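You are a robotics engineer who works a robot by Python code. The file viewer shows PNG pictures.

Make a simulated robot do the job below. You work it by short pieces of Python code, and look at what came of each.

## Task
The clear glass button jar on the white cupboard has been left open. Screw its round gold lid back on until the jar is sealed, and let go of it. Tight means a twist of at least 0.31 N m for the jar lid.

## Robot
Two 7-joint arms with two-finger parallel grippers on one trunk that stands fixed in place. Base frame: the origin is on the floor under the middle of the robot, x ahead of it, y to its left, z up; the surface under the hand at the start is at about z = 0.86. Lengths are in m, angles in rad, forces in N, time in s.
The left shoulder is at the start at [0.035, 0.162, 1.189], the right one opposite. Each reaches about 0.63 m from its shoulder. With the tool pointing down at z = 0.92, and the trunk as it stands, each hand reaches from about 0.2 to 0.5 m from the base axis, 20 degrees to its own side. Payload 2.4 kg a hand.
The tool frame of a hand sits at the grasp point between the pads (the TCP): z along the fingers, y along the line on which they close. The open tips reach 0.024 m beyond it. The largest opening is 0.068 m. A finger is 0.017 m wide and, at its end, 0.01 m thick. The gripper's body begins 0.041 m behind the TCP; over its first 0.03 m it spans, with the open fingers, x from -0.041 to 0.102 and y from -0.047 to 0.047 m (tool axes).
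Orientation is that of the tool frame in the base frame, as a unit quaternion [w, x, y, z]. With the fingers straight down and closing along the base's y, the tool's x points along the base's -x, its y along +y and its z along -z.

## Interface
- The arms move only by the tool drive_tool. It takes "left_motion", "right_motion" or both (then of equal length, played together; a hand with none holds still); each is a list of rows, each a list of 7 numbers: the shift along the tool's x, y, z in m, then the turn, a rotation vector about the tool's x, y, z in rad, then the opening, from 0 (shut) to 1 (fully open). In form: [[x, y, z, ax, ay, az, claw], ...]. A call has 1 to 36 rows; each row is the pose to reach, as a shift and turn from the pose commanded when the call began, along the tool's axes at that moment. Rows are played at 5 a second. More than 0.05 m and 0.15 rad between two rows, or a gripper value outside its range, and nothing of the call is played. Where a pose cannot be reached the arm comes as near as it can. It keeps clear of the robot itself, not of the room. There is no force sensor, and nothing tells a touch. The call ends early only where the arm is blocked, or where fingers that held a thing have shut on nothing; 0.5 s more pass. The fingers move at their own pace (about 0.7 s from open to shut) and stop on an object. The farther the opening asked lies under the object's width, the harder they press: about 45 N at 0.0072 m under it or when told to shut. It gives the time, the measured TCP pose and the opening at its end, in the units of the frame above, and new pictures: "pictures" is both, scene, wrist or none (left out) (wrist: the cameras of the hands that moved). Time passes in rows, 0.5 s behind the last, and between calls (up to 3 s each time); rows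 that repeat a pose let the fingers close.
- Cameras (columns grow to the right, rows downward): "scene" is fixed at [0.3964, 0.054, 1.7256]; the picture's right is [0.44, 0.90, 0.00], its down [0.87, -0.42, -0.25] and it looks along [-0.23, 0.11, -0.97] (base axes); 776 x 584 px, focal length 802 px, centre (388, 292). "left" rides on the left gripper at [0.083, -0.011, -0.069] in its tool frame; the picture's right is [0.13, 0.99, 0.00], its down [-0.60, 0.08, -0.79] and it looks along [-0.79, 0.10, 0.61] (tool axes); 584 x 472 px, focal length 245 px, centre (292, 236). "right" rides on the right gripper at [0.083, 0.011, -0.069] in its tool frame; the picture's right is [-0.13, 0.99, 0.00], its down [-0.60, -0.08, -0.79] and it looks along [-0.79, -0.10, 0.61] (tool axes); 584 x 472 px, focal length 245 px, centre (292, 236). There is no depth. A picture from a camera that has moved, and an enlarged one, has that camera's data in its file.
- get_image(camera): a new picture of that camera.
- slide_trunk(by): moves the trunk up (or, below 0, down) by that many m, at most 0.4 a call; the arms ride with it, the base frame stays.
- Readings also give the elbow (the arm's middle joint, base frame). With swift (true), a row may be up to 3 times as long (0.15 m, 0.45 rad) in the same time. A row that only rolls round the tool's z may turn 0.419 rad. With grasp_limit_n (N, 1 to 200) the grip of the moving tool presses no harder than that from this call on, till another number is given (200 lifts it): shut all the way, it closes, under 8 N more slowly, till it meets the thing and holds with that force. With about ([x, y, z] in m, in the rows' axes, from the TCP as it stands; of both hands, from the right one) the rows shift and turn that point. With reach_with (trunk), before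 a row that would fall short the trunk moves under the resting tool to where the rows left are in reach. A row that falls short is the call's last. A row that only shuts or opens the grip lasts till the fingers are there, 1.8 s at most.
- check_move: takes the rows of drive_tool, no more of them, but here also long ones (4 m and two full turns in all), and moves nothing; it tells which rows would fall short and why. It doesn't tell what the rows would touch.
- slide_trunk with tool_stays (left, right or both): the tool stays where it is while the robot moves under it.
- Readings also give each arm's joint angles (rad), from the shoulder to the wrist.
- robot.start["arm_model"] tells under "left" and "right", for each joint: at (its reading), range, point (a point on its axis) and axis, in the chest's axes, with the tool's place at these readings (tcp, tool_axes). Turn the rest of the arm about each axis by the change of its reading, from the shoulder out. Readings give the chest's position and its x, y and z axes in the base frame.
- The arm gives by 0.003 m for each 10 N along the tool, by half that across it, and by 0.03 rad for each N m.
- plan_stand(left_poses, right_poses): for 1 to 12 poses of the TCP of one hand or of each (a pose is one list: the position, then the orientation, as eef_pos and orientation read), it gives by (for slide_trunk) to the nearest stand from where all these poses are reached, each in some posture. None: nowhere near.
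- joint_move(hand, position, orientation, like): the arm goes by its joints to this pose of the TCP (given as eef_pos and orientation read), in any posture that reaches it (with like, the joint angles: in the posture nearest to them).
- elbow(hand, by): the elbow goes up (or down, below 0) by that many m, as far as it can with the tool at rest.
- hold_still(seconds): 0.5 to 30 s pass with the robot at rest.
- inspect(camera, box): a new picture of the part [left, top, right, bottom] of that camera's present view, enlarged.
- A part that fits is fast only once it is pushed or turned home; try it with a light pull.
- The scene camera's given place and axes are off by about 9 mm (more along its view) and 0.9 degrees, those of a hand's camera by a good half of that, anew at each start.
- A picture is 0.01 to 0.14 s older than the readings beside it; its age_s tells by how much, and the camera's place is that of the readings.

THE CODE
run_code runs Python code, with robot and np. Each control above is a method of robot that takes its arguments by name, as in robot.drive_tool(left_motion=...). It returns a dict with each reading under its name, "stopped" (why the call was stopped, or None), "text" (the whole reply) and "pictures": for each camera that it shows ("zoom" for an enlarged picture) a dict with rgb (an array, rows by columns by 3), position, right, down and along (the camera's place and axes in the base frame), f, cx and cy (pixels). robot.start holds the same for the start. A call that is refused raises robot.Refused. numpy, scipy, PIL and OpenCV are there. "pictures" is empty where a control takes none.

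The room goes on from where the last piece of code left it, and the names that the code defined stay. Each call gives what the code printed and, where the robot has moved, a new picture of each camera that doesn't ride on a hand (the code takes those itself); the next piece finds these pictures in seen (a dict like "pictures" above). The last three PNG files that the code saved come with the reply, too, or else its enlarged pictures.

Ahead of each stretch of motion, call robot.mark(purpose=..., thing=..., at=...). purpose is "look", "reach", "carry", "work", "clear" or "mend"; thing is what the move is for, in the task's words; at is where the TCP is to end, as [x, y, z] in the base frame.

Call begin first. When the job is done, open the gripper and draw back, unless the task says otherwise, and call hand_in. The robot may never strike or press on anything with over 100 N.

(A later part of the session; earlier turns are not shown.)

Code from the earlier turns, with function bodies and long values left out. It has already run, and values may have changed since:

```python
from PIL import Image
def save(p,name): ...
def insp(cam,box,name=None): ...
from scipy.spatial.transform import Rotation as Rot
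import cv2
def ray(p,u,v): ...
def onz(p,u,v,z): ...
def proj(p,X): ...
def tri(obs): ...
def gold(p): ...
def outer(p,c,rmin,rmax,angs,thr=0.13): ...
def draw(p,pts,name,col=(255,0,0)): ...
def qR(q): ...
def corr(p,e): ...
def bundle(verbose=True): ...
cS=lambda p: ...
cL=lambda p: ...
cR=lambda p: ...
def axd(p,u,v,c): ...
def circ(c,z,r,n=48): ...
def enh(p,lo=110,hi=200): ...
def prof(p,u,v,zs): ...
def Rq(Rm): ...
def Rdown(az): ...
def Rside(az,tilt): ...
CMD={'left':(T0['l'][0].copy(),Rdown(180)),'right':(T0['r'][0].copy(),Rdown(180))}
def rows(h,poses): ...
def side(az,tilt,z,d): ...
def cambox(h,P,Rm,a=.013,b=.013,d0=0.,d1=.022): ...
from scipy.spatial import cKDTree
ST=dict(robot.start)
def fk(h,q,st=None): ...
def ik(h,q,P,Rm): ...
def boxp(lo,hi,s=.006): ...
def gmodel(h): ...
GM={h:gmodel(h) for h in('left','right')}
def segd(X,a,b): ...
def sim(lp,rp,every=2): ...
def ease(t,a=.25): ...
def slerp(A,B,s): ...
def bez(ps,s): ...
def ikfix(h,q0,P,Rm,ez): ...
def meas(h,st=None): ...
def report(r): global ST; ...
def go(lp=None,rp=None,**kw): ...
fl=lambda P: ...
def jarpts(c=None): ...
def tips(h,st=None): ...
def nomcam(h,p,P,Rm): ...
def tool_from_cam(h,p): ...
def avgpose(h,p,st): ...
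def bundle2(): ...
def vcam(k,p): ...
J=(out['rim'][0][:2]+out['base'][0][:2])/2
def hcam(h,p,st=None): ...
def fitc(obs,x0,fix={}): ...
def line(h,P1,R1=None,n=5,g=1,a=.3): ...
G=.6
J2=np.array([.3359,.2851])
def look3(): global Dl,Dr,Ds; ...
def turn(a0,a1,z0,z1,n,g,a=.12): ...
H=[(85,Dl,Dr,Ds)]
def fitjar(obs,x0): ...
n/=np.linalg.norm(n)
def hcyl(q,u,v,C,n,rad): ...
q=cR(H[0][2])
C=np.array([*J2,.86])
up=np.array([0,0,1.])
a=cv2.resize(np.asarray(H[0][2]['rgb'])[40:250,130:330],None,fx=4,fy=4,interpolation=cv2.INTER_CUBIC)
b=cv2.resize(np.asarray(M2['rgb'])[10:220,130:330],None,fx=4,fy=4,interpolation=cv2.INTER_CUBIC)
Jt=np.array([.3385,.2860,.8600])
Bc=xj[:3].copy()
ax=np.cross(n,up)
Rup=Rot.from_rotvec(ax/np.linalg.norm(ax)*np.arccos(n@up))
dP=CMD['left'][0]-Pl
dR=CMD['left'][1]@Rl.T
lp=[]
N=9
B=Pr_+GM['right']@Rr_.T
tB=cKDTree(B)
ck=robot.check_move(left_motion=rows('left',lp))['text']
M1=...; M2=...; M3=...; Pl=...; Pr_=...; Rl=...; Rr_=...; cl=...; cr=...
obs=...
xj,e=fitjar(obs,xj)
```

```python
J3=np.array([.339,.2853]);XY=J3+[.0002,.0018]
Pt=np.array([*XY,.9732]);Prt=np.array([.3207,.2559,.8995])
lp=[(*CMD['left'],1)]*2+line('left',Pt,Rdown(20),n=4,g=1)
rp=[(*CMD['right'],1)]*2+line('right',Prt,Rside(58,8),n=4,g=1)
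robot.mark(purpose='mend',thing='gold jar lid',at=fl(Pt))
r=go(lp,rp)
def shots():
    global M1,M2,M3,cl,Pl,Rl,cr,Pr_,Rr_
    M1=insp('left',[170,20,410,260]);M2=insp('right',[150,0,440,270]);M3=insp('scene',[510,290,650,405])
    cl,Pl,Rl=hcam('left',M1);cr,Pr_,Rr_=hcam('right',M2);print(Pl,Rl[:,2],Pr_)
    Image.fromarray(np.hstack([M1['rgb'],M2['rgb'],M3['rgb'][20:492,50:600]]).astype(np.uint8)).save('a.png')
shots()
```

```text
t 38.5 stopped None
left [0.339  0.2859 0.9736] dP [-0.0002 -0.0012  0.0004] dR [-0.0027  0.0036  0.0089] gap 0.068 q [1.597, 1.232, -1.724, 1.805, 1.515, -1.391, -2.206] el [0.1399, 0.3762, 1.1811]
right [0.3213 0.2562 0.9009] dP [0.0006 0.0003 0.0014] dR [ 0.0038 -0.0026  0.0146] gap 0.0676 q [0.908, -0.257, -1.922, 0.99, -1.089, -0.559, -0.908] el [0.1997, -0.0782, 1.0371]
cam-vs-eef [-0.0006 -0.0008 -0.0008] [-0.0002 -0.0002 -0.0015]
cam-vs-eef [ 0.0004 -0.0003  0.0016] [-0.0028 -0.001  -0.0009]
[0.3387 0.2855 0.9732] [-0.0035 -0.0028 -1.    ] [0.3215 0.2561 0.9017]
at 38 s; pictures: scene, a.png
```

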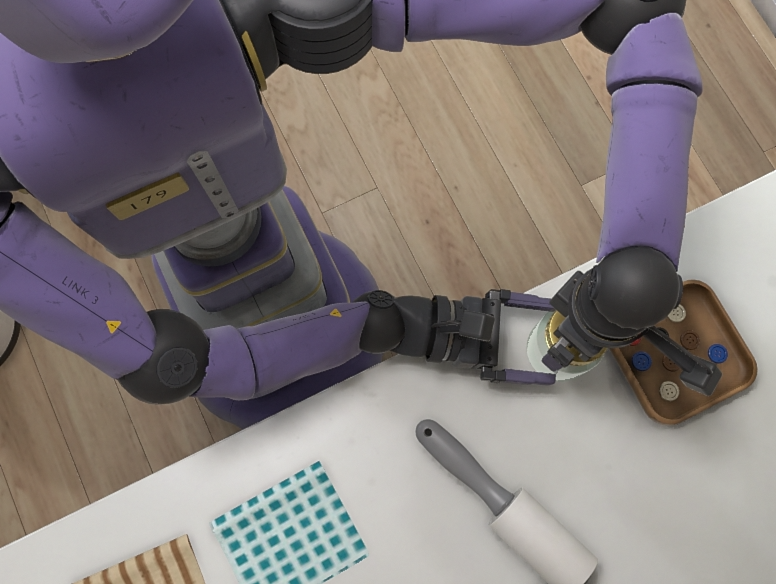

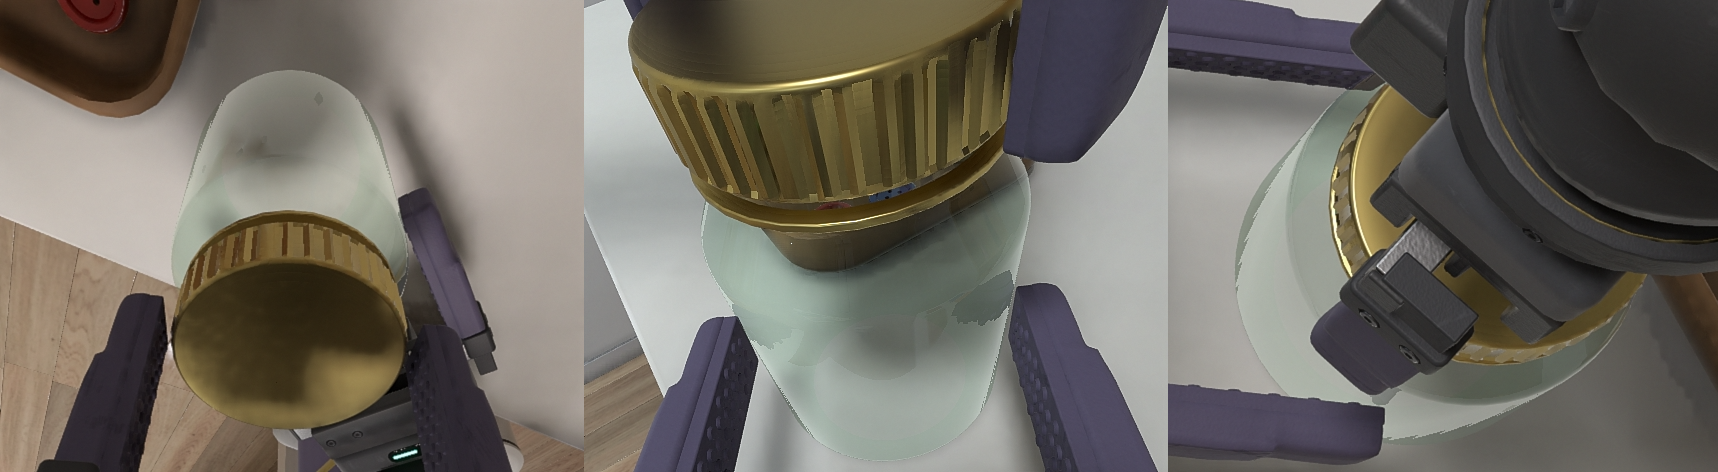

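```python
GR=.86
robot.mark(purpose='mend',thing='gold jar lid',at=fl(Pt))
r=go([(*CMD['left'],1),(*CMD['left'],G)],[(*CMD['right'],GR)]*2,grasp_limit_n=25)
shots()
def yaws():
    o={}
    for h,p in (('left',M1),('right',M2)):
        o[h]=np.array([Rot.from_matrix(R_@CMD[h][1].T).as_rotvec()[2] for R_ in (meas(h)[1],tool_from_cam(h[0],p)[1],fk(h,ST[h+'_joint angles'])[1])])
    return o
Y0=yaws();print(Y0);K=[(20,M1,M2,M3,Y0)]
```

```text
t 40.0 stopped None
left [0.3386 0.287  0.974 ] dP [-0.0006 -0.0001  0.0008] dR [ 0.0105 -0.0022  0.0026] gap 0.0597 q [1.599, 1.236, -1.724, 1.815, 1.503, -1.395, -2.201] el [0.1387, 0.3806, 1.1836]
right [0.321  0.2541 0.9001] dP [ 0.0003 -0.0018  0.0006] dR [0.0008 0.0019 0.0081] gap 0.0594 q [0.904, -0.255, -1.92, 0.991, -1.08, -0.56, -0.915] el [0.1997, -0.0782, 1.0371]
cam-vs-eef [-0.0011 -0.0002  0.0002] [-0.0018 -0.0009  0.0003]
cam-vs-eef [0.0002 0.0008 0.0008] [-0.0011 -0.0021  0.0013]
[0.338  0.2869 0.9741] [ 0.0027  0.0096 -1.    ] [0.3211 0.2545 0.9005]
{'left': array([0.0026, 0.0029, 0.0048]), 'right': array([0.0081, 0.0094, 0.0084])}
at 40 s; pictures: scene, a.png
```

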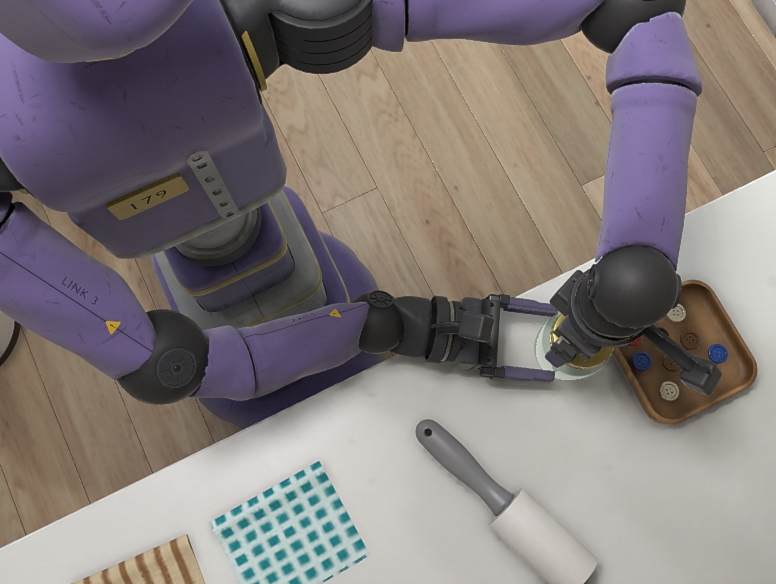

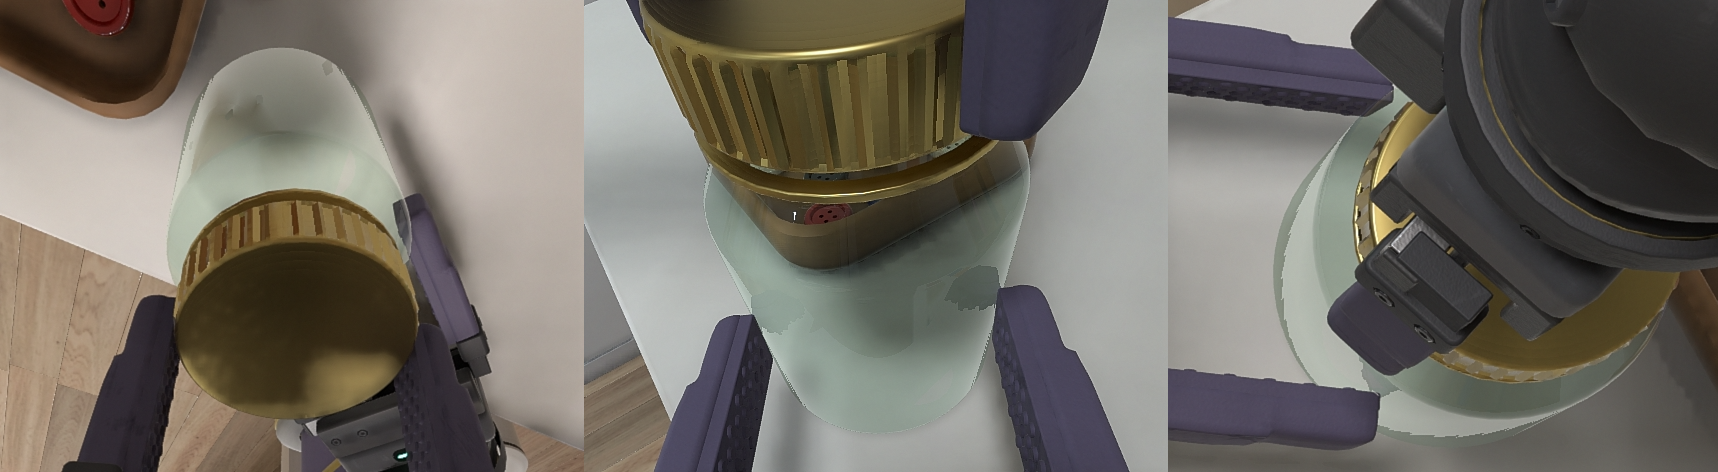

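```python
save(M1,'a.png');save(M2,'b.png');save(M3,'c.png')
```

```text
at 40 s; pictures: a.png, b.png, c.png
```

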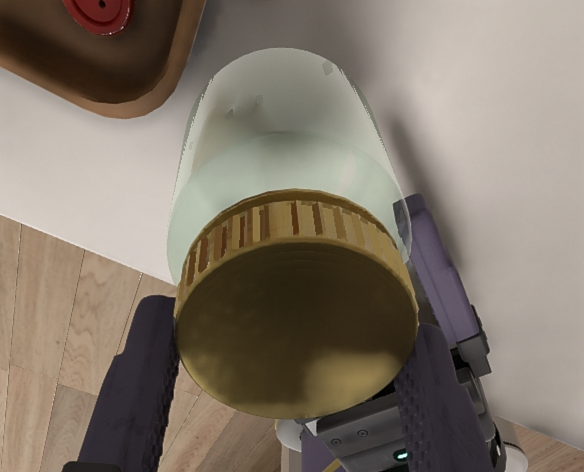

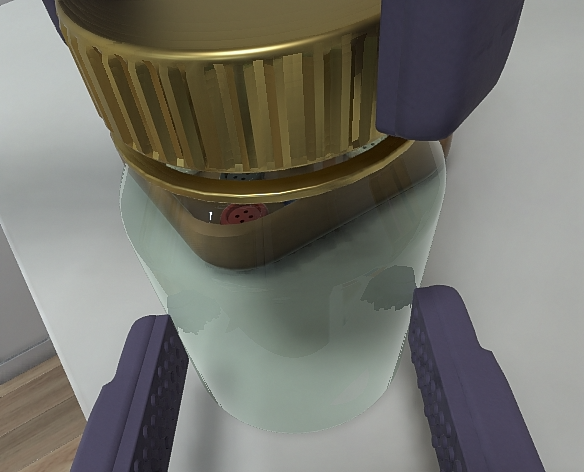

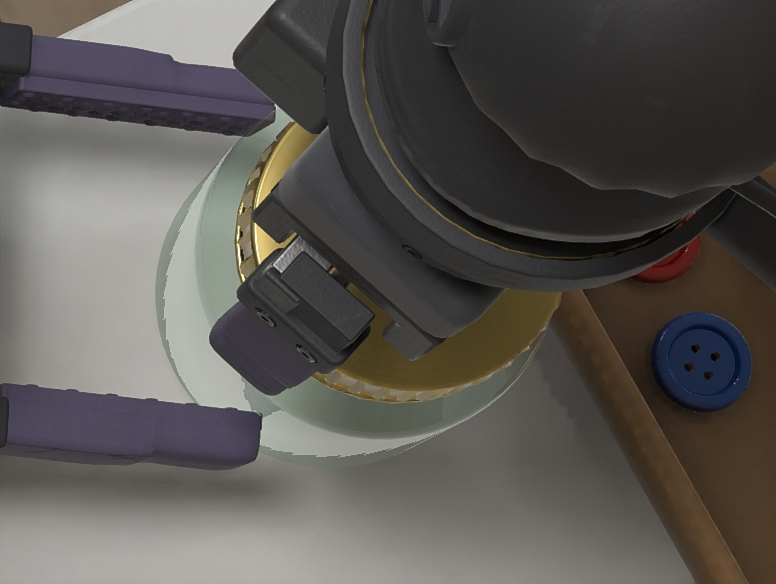

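```python
obs=[('base',cl,[(280,47),(240,55),(212,76),(320,55),(347,75)]),('side',cl,[(187,135),(174,195),(378,130),(396,185)]),
('ring',cl,[(293,189),(250,195),(340,196),(215,216),(380,222)]),
('lid',cl,[(175,325),(198,272),(245,243),(300,236),(360,250),(402,283),(417,328),(392,381),(340,411),(295,418),(235,406),(193,374)]),
('base',cr,[(297,433),(260,428),(225,408),(345,424),(378,402)]),('side',cr,[(145,277),(195,372),(435,230),(400,352)]),
('ring',cr,[(235,203),(175,196),(135,175),(310,195),(370,174),(405,151)]),
('base',cS(M3),[(155,290),(325,466),(270,457),(175,375)]),('side',cS(M3),[(203,175),(430,438)]),('ring',cS(M3),[(235,235),(246,180),(280,130),(405,403),(350,394),(470,389),(535,342)])]
xj,e=fitjar(obs,xj);n=np.array([xj[3],xj[4],1]);n/=np.linalg.norm(n);print(xj,e,'in tool',Rl.T@(xj[:3]+xj[5]*n-Pl),Rl.T@n)
print(fitc([(cS(M3),obs[-1][2])],[*J,.942,.0307],{2:.9421}),fitc([(cS(M3),obs[-3][2])],[*J,.862,.0359],{2:.8622,3:.0359}))
print('gap',hcyl(cr,228,172,xj[:3],n,.0305)-hcyl(cr,235,203,xj[:3],n,.0307))
```

```text
[ 0.3429  0.2947  0.861   0.0145 -0.0584  0.1007] 0.6 in tool [0.0065 0.0005 0.0126] [-0.0007  0.0516 -0.9987]
(array([0.3444, 0.2909, 0.9421, 0.0319]), np.float64(0.24)) (array([0.3431, 0.294 , 0.8622, 0.0359]), np.float64(0.13))
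gap 0.005061010442196062
at 40 s; pictures: none, as the robot has not moved
```

```python
J3=np.array([.3430,.2944]);XY=J3+[.0004,.0015]
Pt=np.array([*XY,.9730])
lp=[(*CMD['left'],1)]+line('left',Pt,Rdown(20),n=3,g=1)
rp=[(*CMD['right'],1)]*4
robot.mark(purpose='mend',thing='gold jar lid',at=fl(Pt))
r=go(lp,rp);shots()
draw(M1,proj(cl,circ(Pl,.9605,.0302)),'b.png');draw(M3,proj(cS(M3),circ(Pl,.8622,.0359)),'c.png')
```

```text
t 41.9 stopped None
left [0.3435 0.2946 0.9729] dP [ 0.0001 -0.0013 -0.0001] dR [-0.0003  0.002   0.0029] gap 0.0679 q [1.593, 1.232, -1.717, 1.758, 1.52, -1.391, -2.258] el [0.1394, 0.3784, 1.179]
right [0.3214 0.2568 0.9023] dP [0.0007 0.0009 0.0028] dR [ 0.0099 -0.0027  0.008 ] gap 0.068 q [0.899, -0.26, -1.92, 0.983, -1.096, -0.565, -0.901] el [0.1966, -0.0769, 1.0336]
cam-vs-eef [-0.0007 -0.0001  0.0012] [-0.0006  0.0006 -0.0016]
cam-vs-eef [-0.0013  0.0011 -0.0001] [-0.0011  0.0002 -0.0001]
[0.3432 0.2946 0.9735] [-0.0023 -0.0006 -1.    ] [0.3207 0.2574 0.9023]
at 42 s; pictures: scene, a.png, b.png, c.png
```

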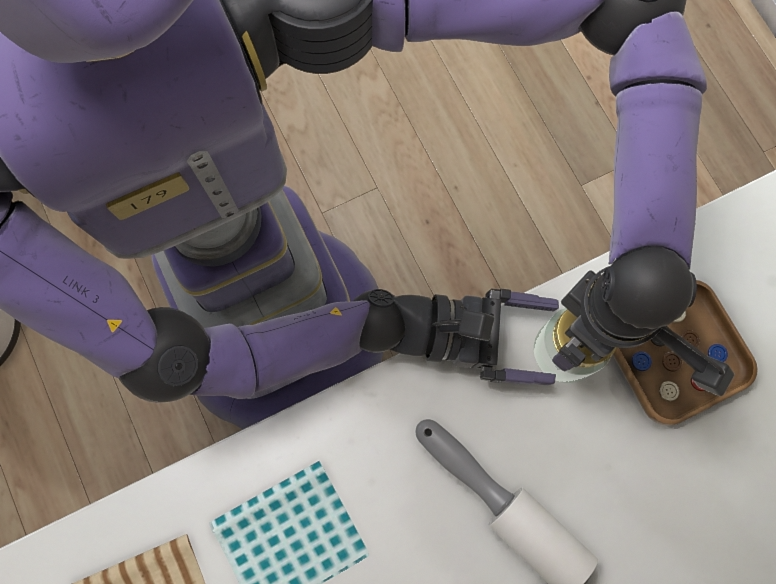

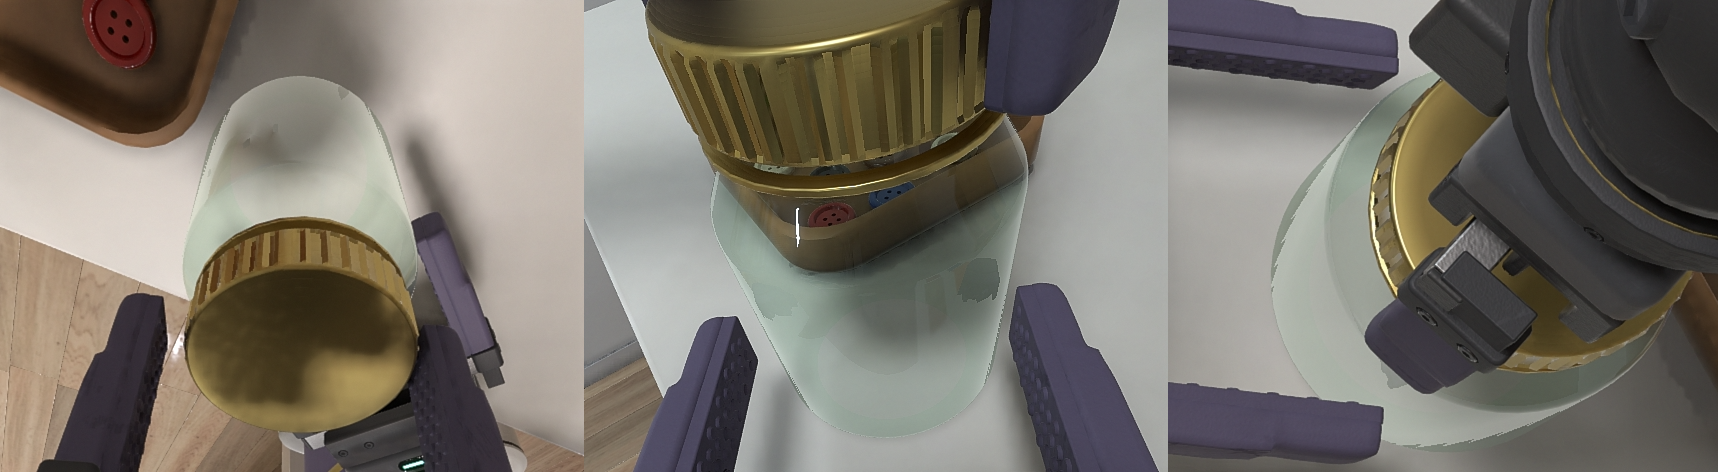

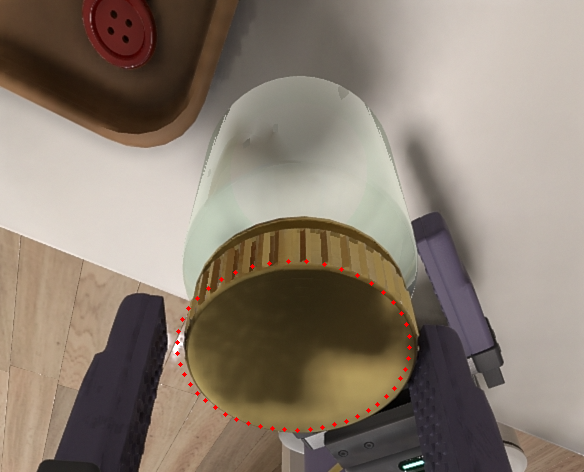

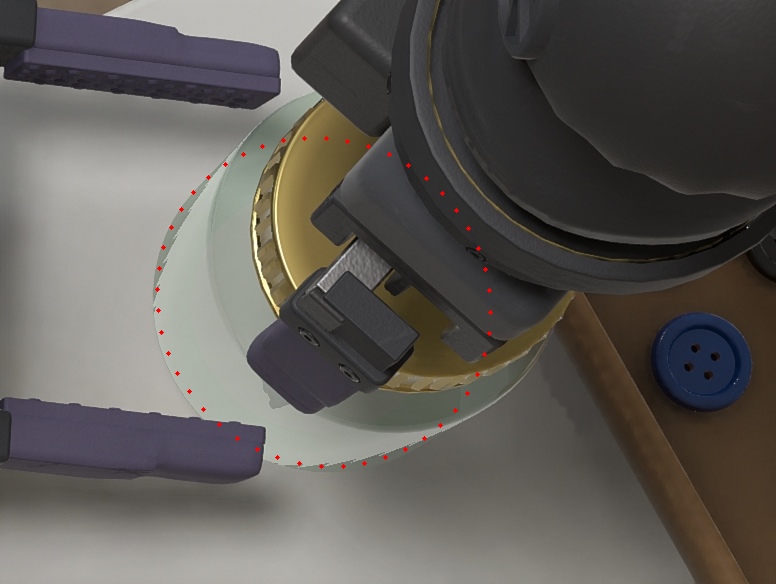

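```python
J3=np.array([.3437,.2933]);XY=XY+[.0005,-.0012]
Rd=Rdown(20)
lp=[(np.array([*XY,.973]),Rd,1),(np.array([*XY,.973]),Rd,G)]+[(np.array([*XY,z]),Rd,G) for z in(.9725,.970,.967,.965)]
Prt=np.array([.3259,.2634,.8985])
rp=[(*CMD['right'],1)]*2+line('right',Prt,Rside(57.6,8),n=4,g=1)
ck=robot.check_move(left_motion=rows('left',lp),right_motion=rows('right',rp))['text'];print(ck)
if ck.startswith('every'):
    robot.mark(purpose='work',thing='gold jar lid',at=fl([*XY,.973]))
    r=go(lp,rp,grasp_limit_n=45);shots();print(yaws())
```

```text
every row is in reach
t 44.2 stopped None
left [0.3437 0.2945 0.9739] dP [-0.0002 -0.0002  0.0089] dR [0.0013 0.0043 0.0026] gap 0.0592 q [1.587, 1.218, -1.714, 1.733, 1.524, -1.393, -2.269] el [0.1442, 0.3779, 1.1819]
right [0.3264 0.2632 0.8999] dP [ 0.0005 -0.0002  0.0014] dR [ 0.0112 -0.002   0.0162] gap 0.068 q [0.894, -0.326, -1.929, 0.848, -1.176, -0.529, -0.784] el [0.1911, -0.0637, 1.0343]
cam-vs-eef [ 0.0002 -0.0011  0.0015] [-0.0015 -0.0003 -0.0024]
cam-vs-eef [ 0.0006 -0.0005 -0.0001] [-0.0017 -0.0027 -0.0014]
[0.3438 0.294  0.9747] [-0.0041  0.0005 -1.    ] [0.3267 0.263  0.8999]
{'left': array([0.0026, 0.0002, 0.0033]), 'right': array([0.0162, 0.0148, 0.014 ])}
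at 44 s; pictures: scene, a.png
```

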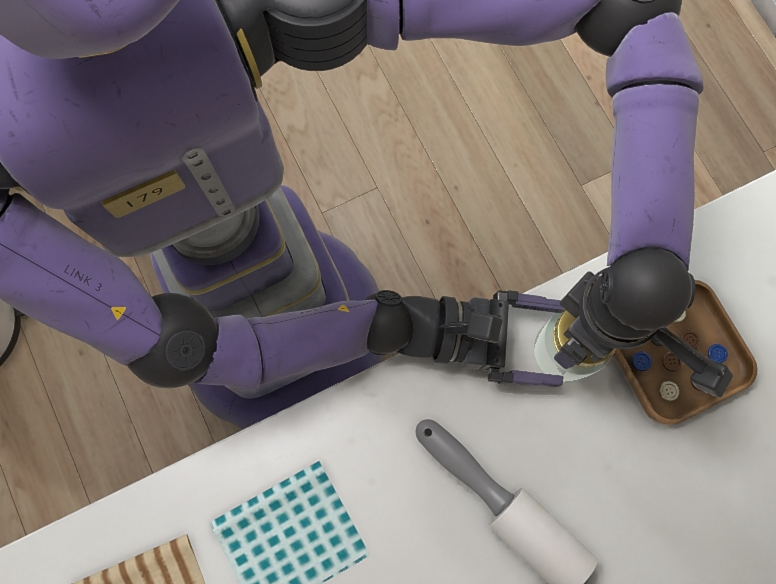

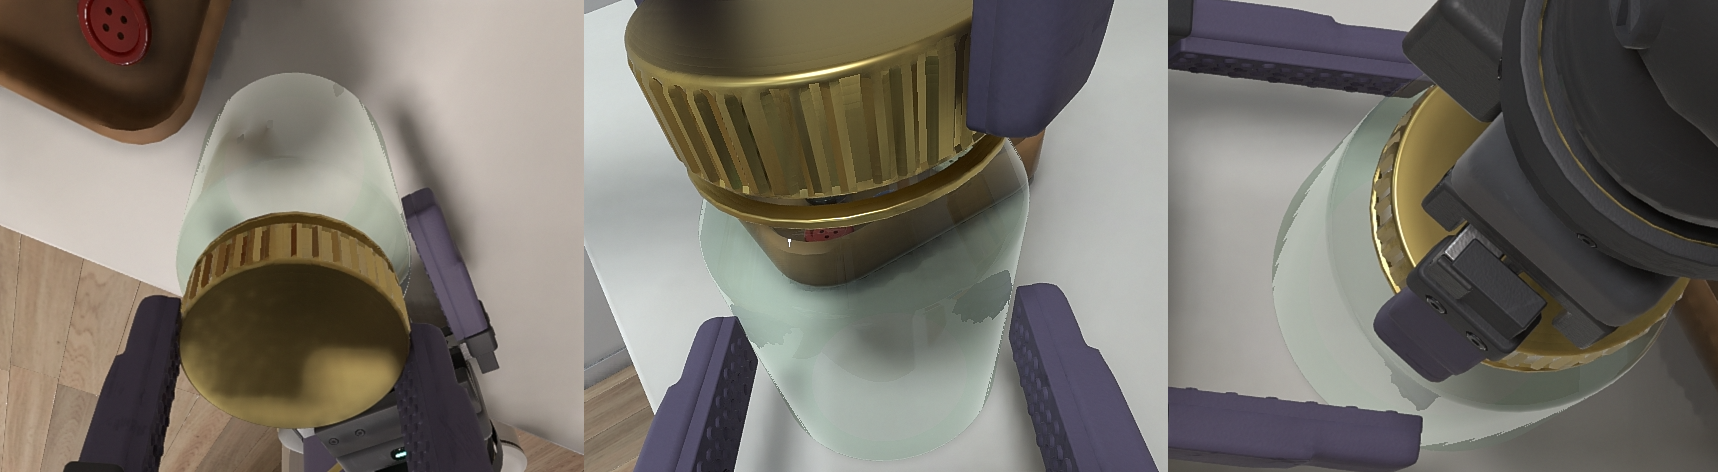

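```python
P,R_=CMD['right'];P=P-.0008*R_[:,1]+.0012*R_[:,2]
robot.mark(purpose='work',thing='button jar',at=fl(P))
r=go(rp=[(P,R_,1),(P,R_,GR)],grasp_limit_n=18);shots();Y0=yaws();print(Y0);K=[(20,M1,M2,M3,Y0)]
```

```text
t 44.8 stopped None
left [0.3438 0.2945 0.9739] dP [-0.0001 -0.0002  0.0089] dR [0.0013 0.0043 0.0026] gap 0.0592 q [1.587, 1.218, -1.714, 1.731, 1.524, -1.393, -2.272] el [0.1442, 0.3779, 1.1819]
right [0.3265 0.2634 0.8998] dP [ 0.0006 -0.0014  0.0015] dR [ 0.0111 -0.0023  0.0123] gap 0.0675 q [0.892, -0.332, -1.929, 0.84, -1.18, -0.527, -0.78] el [0.1902, -0.0582, 1.036]
cam-vs-eef [ 0.0002 -0.0011  0.0015] [-0.0008 -0.0001 -0.0024]
cam-vs-eef [ 0.0007 -0.0005 -0.0001] [-0.0014 -0.002   0.0007]
[0.3439 0.2939 0.9746] [-0.0042  0.0009 -1.    ] [0.3269 0.2631 0.8998]
{'left': array([0.0026, 0.0002, 0.0021]), 'right': array([0.0123, 0.013 , 0.0148])}
at 45 s; pictures: scene, a.png
```

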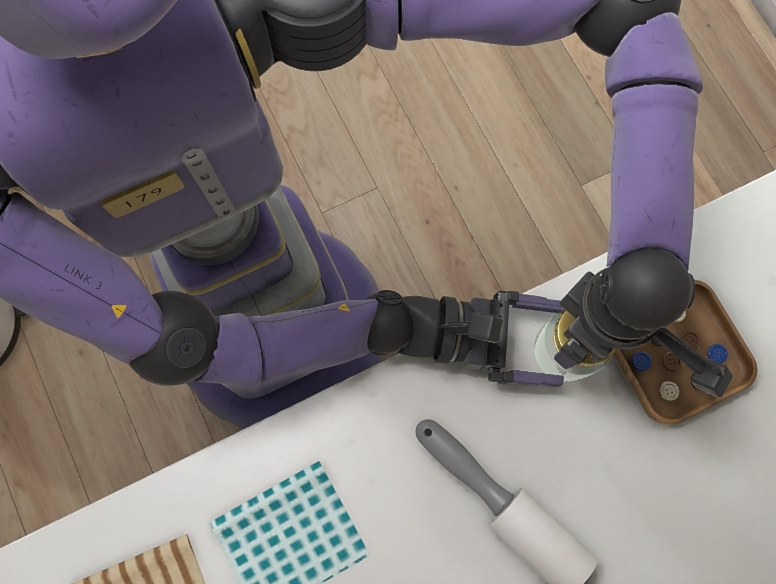

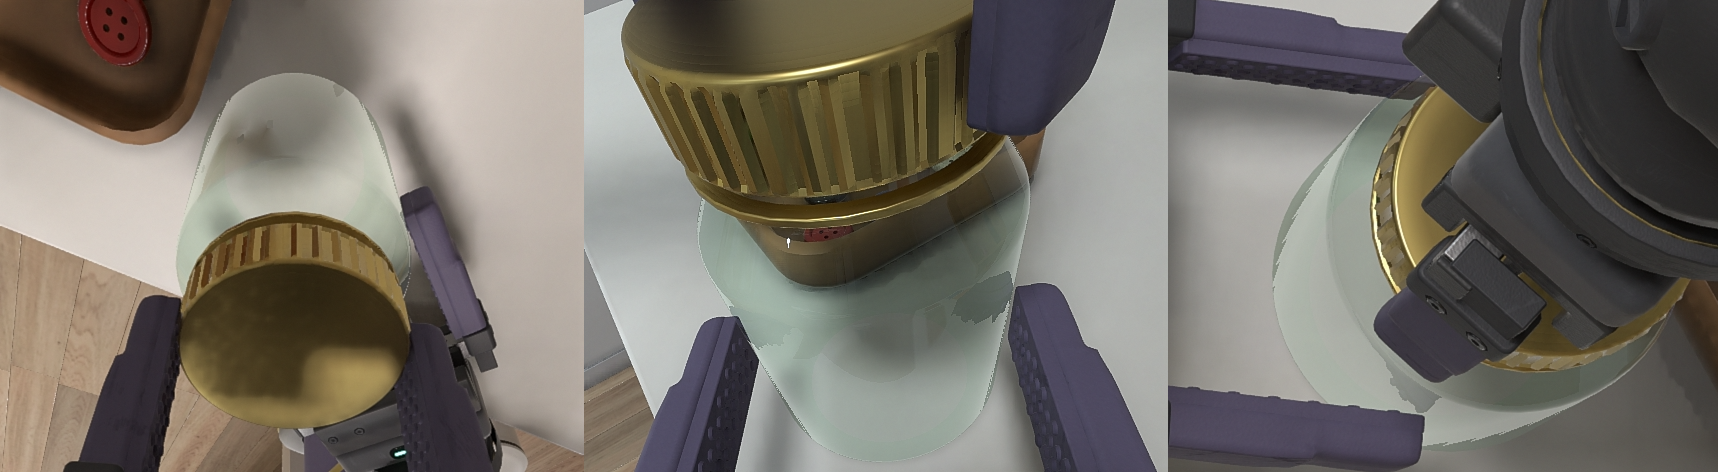

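```python
robot.mark(purpose='work',thing='gold jar lid',at=fl([*XY,.973]))
Pc=CMD['left'][0]
r=go([(Pc,Rdown(a),G) for a in (19.9,19.5,18.5,17.2,16.3,16)]);shots();Y=yaws();print(Y,{h:(Y[h]-Y0[h])/.03 for h in Y});K.append((16,M1,M2,M3,Y))
def cmp2(i=-2,j=-1):
    a=np.vstack([cv2.resize(np.asarray(K[k][1]['rgb'])[190:330,160:430],None,fx=2.5,fy=2.5,interpolation=cv2.INTER_CUBIC) for k in(i,j)])
    b=np.vstack([cv2.resize(np.asarray(K[k][2]['rgb'])[110:250,80:460],None,fx=2.5,fy=2.5,interpolation=cv2.INTER_CUBIC) for k in(i,j)])
    Image.fromarray(np.hstack([a,b]).astype(np.uint8)).save('b.png')
cmp2()
```

```text
t 46.2 stopped None
left [0.3453 0.2933 0.9742] dP [ 0.0014 -0.0014  0.0092] dR [ 0.0045 -0.0034  0.0198] gap 0.0592 q [1.585, 1.22, -1.71, 1.735, 1.518, -1.391, -2.321] el [0.1424, 0.3799, 1.1825]
right [0.3269 0.2636 0.8998] dP [ 0.001  -0.0012  0.0015] dR [ 0.0038 -0.0016  0.0069] gap 0.0665 q [0.89, -0.328, -1.92, 0.852, -1.148, -0.529, -0.82] el [0.1905, -0.0628, 1.0345]
cam-vs-eef [-0.0013  0.0007 -0.001 ] [ 0.0004  0.0032 -0.0014]
cam-vs-eef [-0.0002 -0.0001  0.001 ] [-0.0012  0.0013 -0.0021]
[0.3446 0.2936 0.9737] [ 0.0018  0.0047 -1.    ] [0.3268 0.2635 0.9003]
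{'left': array([0.0198, 0.0184, 0.0202]), 'right': array([0.0069, 0.0048, 0.0046])} {'left': array([0.5739, 0.6065, 0.6028]), 'right': array([-0.1805, -0.2742, -0.3395])}
at 46 s; pictures: scene, a.png, b.png
```

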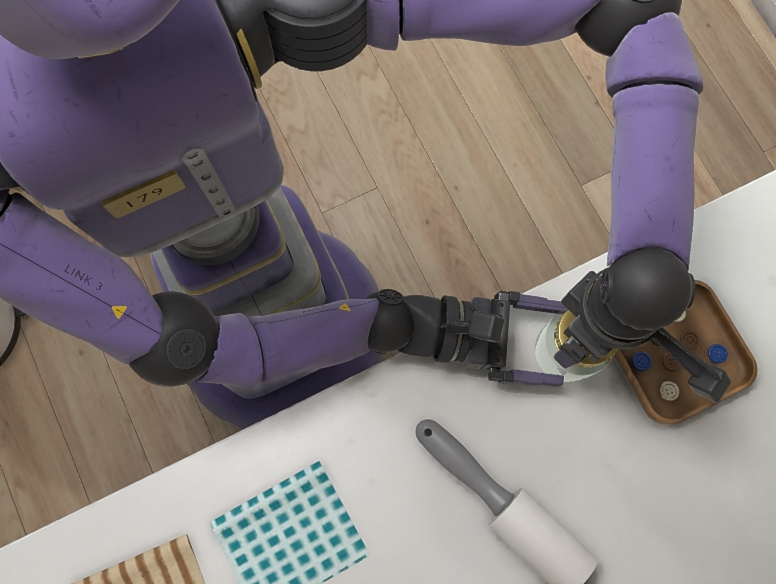

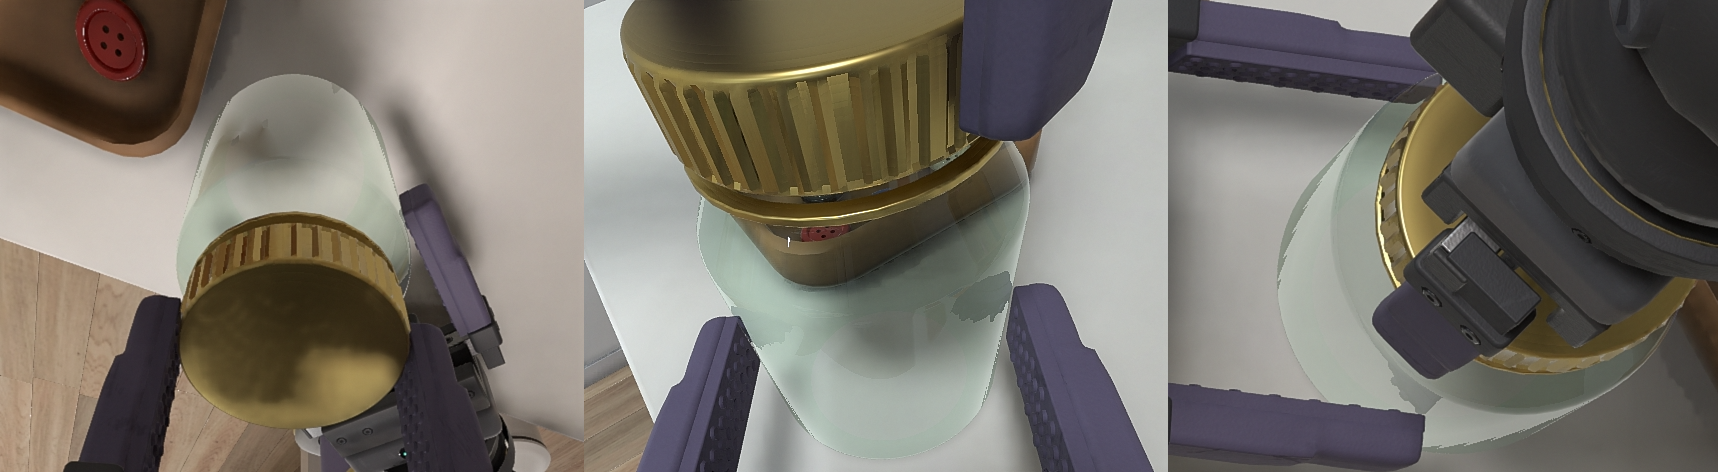

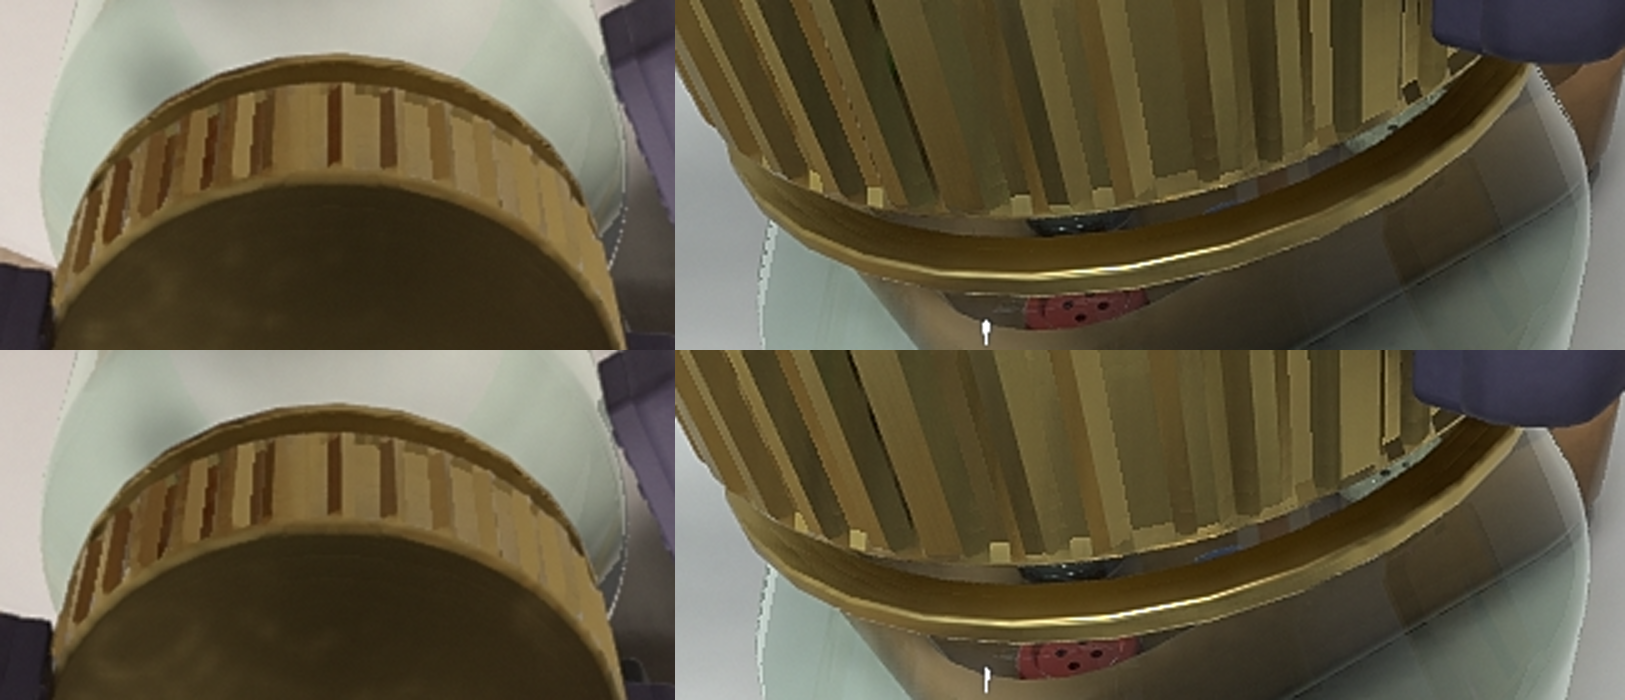

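```python
r=robot.hold_still(seconds=.5);report(r);shots();Y=yaws();print(Y,{h:(Y[h]-Y0[h])/.03 for h in Y});K.append((16,M1,M2,M3,Y))
def unwrap(p,c,C,a0,a1,z0=.938,z1=.952,rad=.0305):
    A,Zz=np.meshgrid(np.radians(np.arange(a0,a1,.07)),np.arange(z1,z0,-.00005))
    uv=proj(c,np.stack([C[0]+rad*np.cos(A),C[1]+rad*np.sin(A),Zz],-1).reshape(-1,3)).reshape(*A.shape,2).astype(np.float32)
    return cv2.remap(np.asarray(p['rgb']).astype(np.uint8),uv[...,0],uv[...,1],cv2.INTER_CUBIC)
Image.fromarray(np.vstack([unwrap(k[2],cR(k[2]),J3+[.0005,.001],190,290) for k in K])).save('b.png')
```

```text
t 46.7 stopped None
left [0.3453 0.2934 0.9742] dP [ 0.0014 -0.0013  0.0092] dR [ 0.0045 -0.0034  0.0178] gap 0.0592 q [1.585, 1.218, -1.71, 1.735, 1.518, -1.391, -2.323] el [0.1424, 0.3799, 1.1825]
right [0.3269 0.2635 0.8998] dP [ 0.001  -0.0013  0.0015] dR [0.0043 0.0002 0.0049] gap 0.0664 q [0.89, -0.328, -1.92, 0.852, -1.147, -0.529, -0.822] el [0.1905, -0.0628, 1.0345]
cam-vs-eef [-0.0009 -0.001  -0.0001] [ 0.0001  0.0016 -0.0024]
cam-vs-eef [-0.0002 -0.0001  0.0009] [-0.0021 -0.0008 -0.0011]
[0.3448 0.2929 0.9742] [ 0.0026  0.0046 -1.    ] [0.3268 0.2635 0.9003]
{'left': array([0.0178, 0.0155, 0.0162]), 'right': array([0.0049, 0.0037, 0.0044])} {'left': array([0.508 , 0.5081, 0.4679]), 'right': array([-0.2489, -0.3103, -0.3474])}
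at 47 s; pictures: scene, a.png, b.png
```

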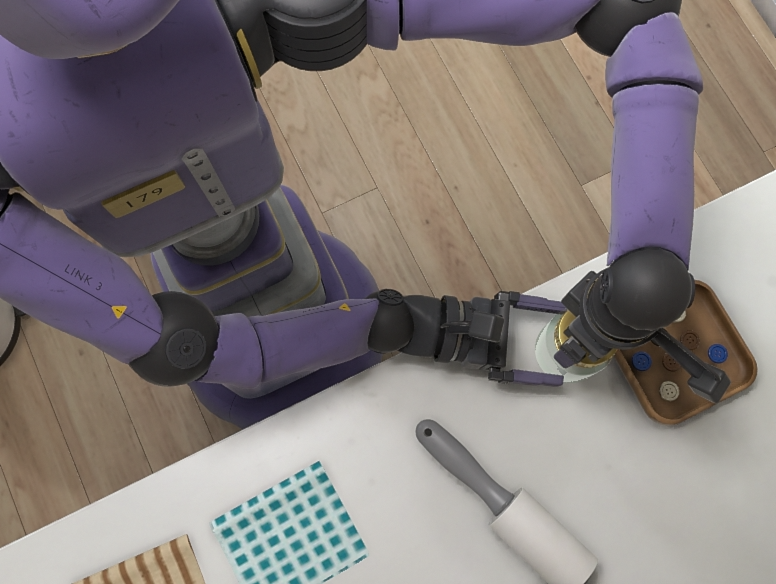

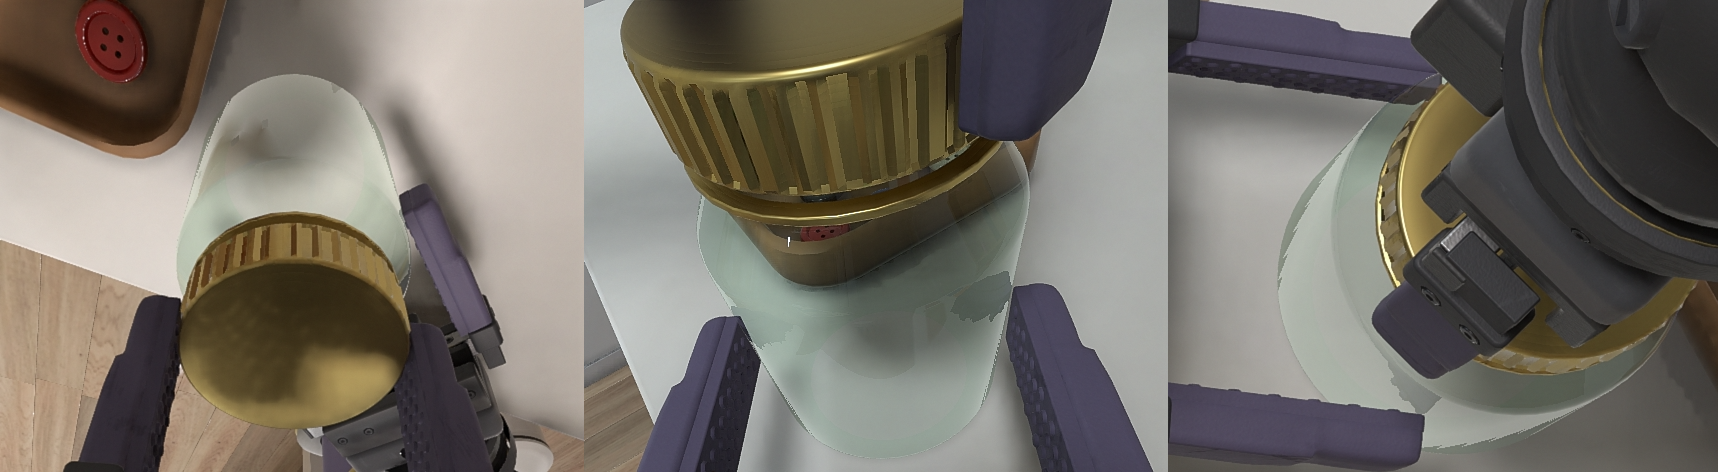

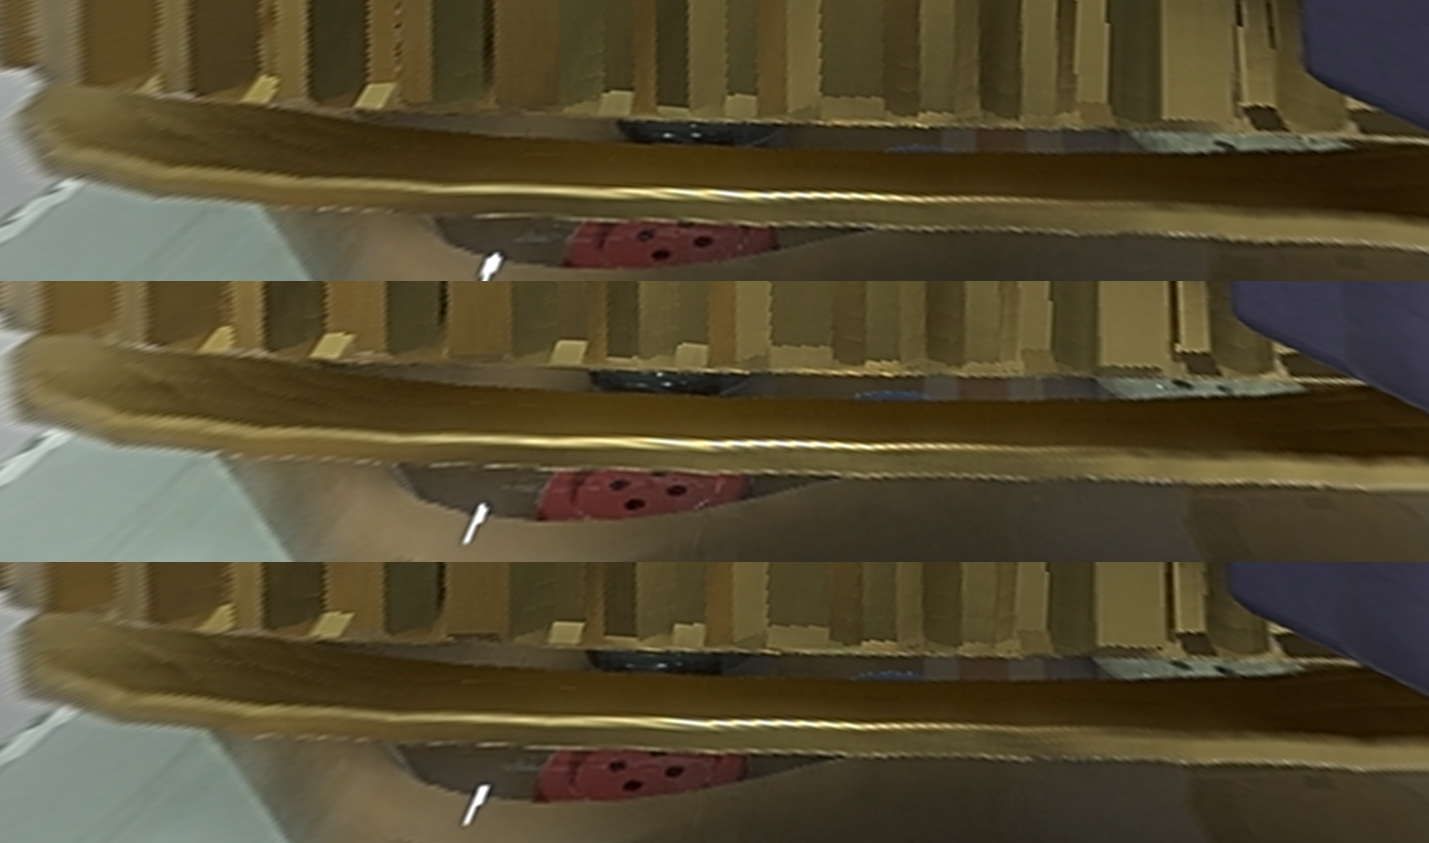

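```python
Pend=np.array([XY[0]-.01,XY[1]+.02,1.09])
robot.mark(purpose='clear',thing='gold jar lid',at=fl(Pend))
Rd=Rdown(16)
lp=[(np.array([*XY,z]),Rd,G) for z in(.965,.968,.972,.9738)]+[(np.array([*XY,.9738]),Rd,1)]
r=go(lp,[(*CMD['right'],1)]*len(lp))
if ST['left_finger_gap']>.066 and ST['right_finger_gap']>.067 and not r['stopped']:
    P0=CMD['left'][0];Q0,RQ=CMD['right'];b=-np.array([np.cos(np.radians(58)),np.sin(np.radians(58)),0]);N=11
    lp=[(bez([P0,P0+[0,0,.06],P0+[0,0,.09],Pend],ease(i/N,.3)),Rd,1) for i in range(1,N+1)]
    rp=[(bez([Q0,Q0+.05*b+[0,0,.005],Q0+.10*b+[.01,0,.05]],ease(i/N,.3)),RQ,1) for i in range(1,N+1)]
    ck=robot.check_move(left_motion=rows('left',lp),right_motion=rows('right',rp))['text'];print(ck)
    if ck.startswith('every'): r=go(lp,rp)
F1_=insp('scene',[490,270,770,440],'a.png');F2_=insp('left',[190,30,400,200],'b.png');F3_=insp('right',[150,0,430,200],'c.png')
```

```text
t 48.7 stopped None
left [0.3426 0.2934 0.9738] dP [-0.0013 -0.0013  0.    ] dR [ 0.0006 -0.004   0.0057] gap 0.068 q [1.585, 1.237, -1.707, 1.778, 1.51, -1.391, -2.309] el [0.1395, 0.3811, 1.1855]
right [0.3262 0.2648 0.8988] dP [ 0.0003 -0.      0.0005] dR [0.0027 0.0012 0.0131] gap 0.0678 q [0.895, -0.312, -1.916, 0.887, -1.134, -0.532, -0.843] el [0.1913, -0.0673, 1.0354]
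every row is in reach
t 51.9 stopped None
left [0.3342 0.3141 1.0903] dP [ 0.0003 -0.0006  0.0003] dR [ 0.0006 -0.004   0.0057] gap 0.068 q [1.874, 1.293, -1.585, 1.754, 1.672, -1.766, -2.388] el [0.1235, 0.3831, 1.2075]
right [0.2846 0.1801 0.9492] dP [0.0017 0.0001 0.0009] dR [0.0033 0.0001 0.0139] gap 0.0678 q [1.028, 0.136, -1.932, 1.759, -0.756, -0.805, -1.346] el [0.228, -0.1732, 1.0477]
at 52 s; pictures: scene, a.png, b.png, c.png
```

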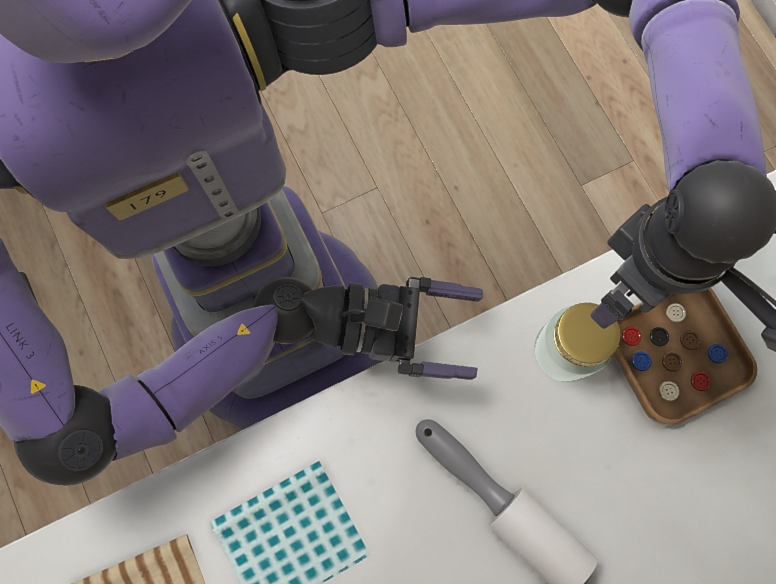

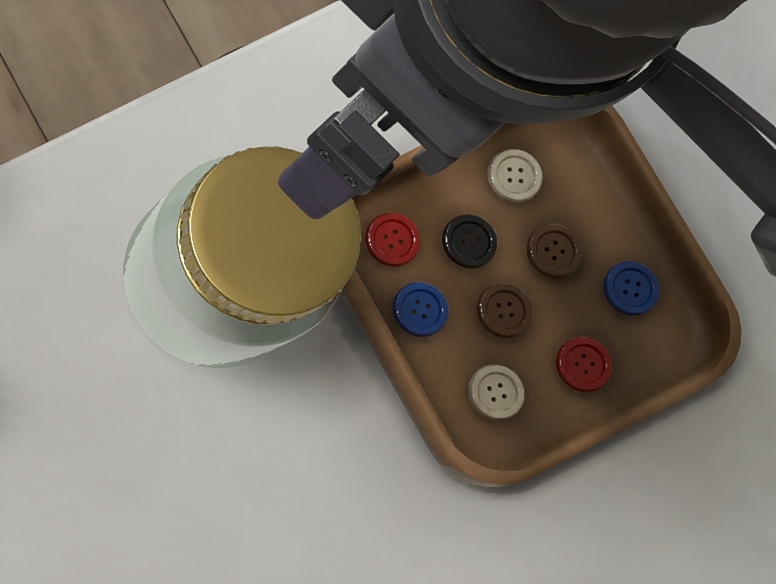

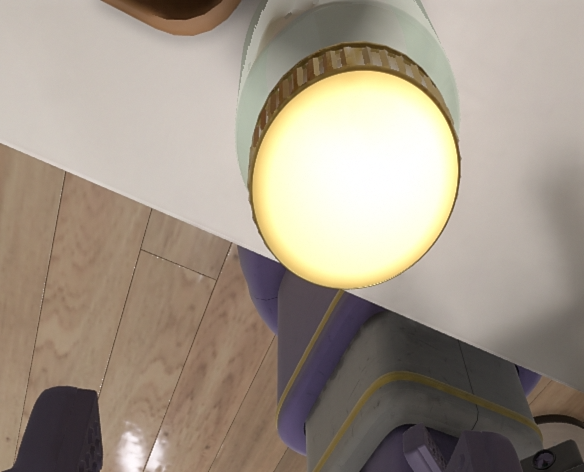

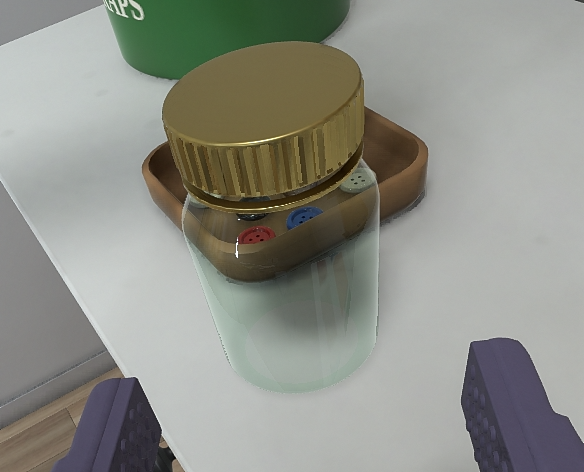

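Request:
hand_in()

```text
Handed in.
```

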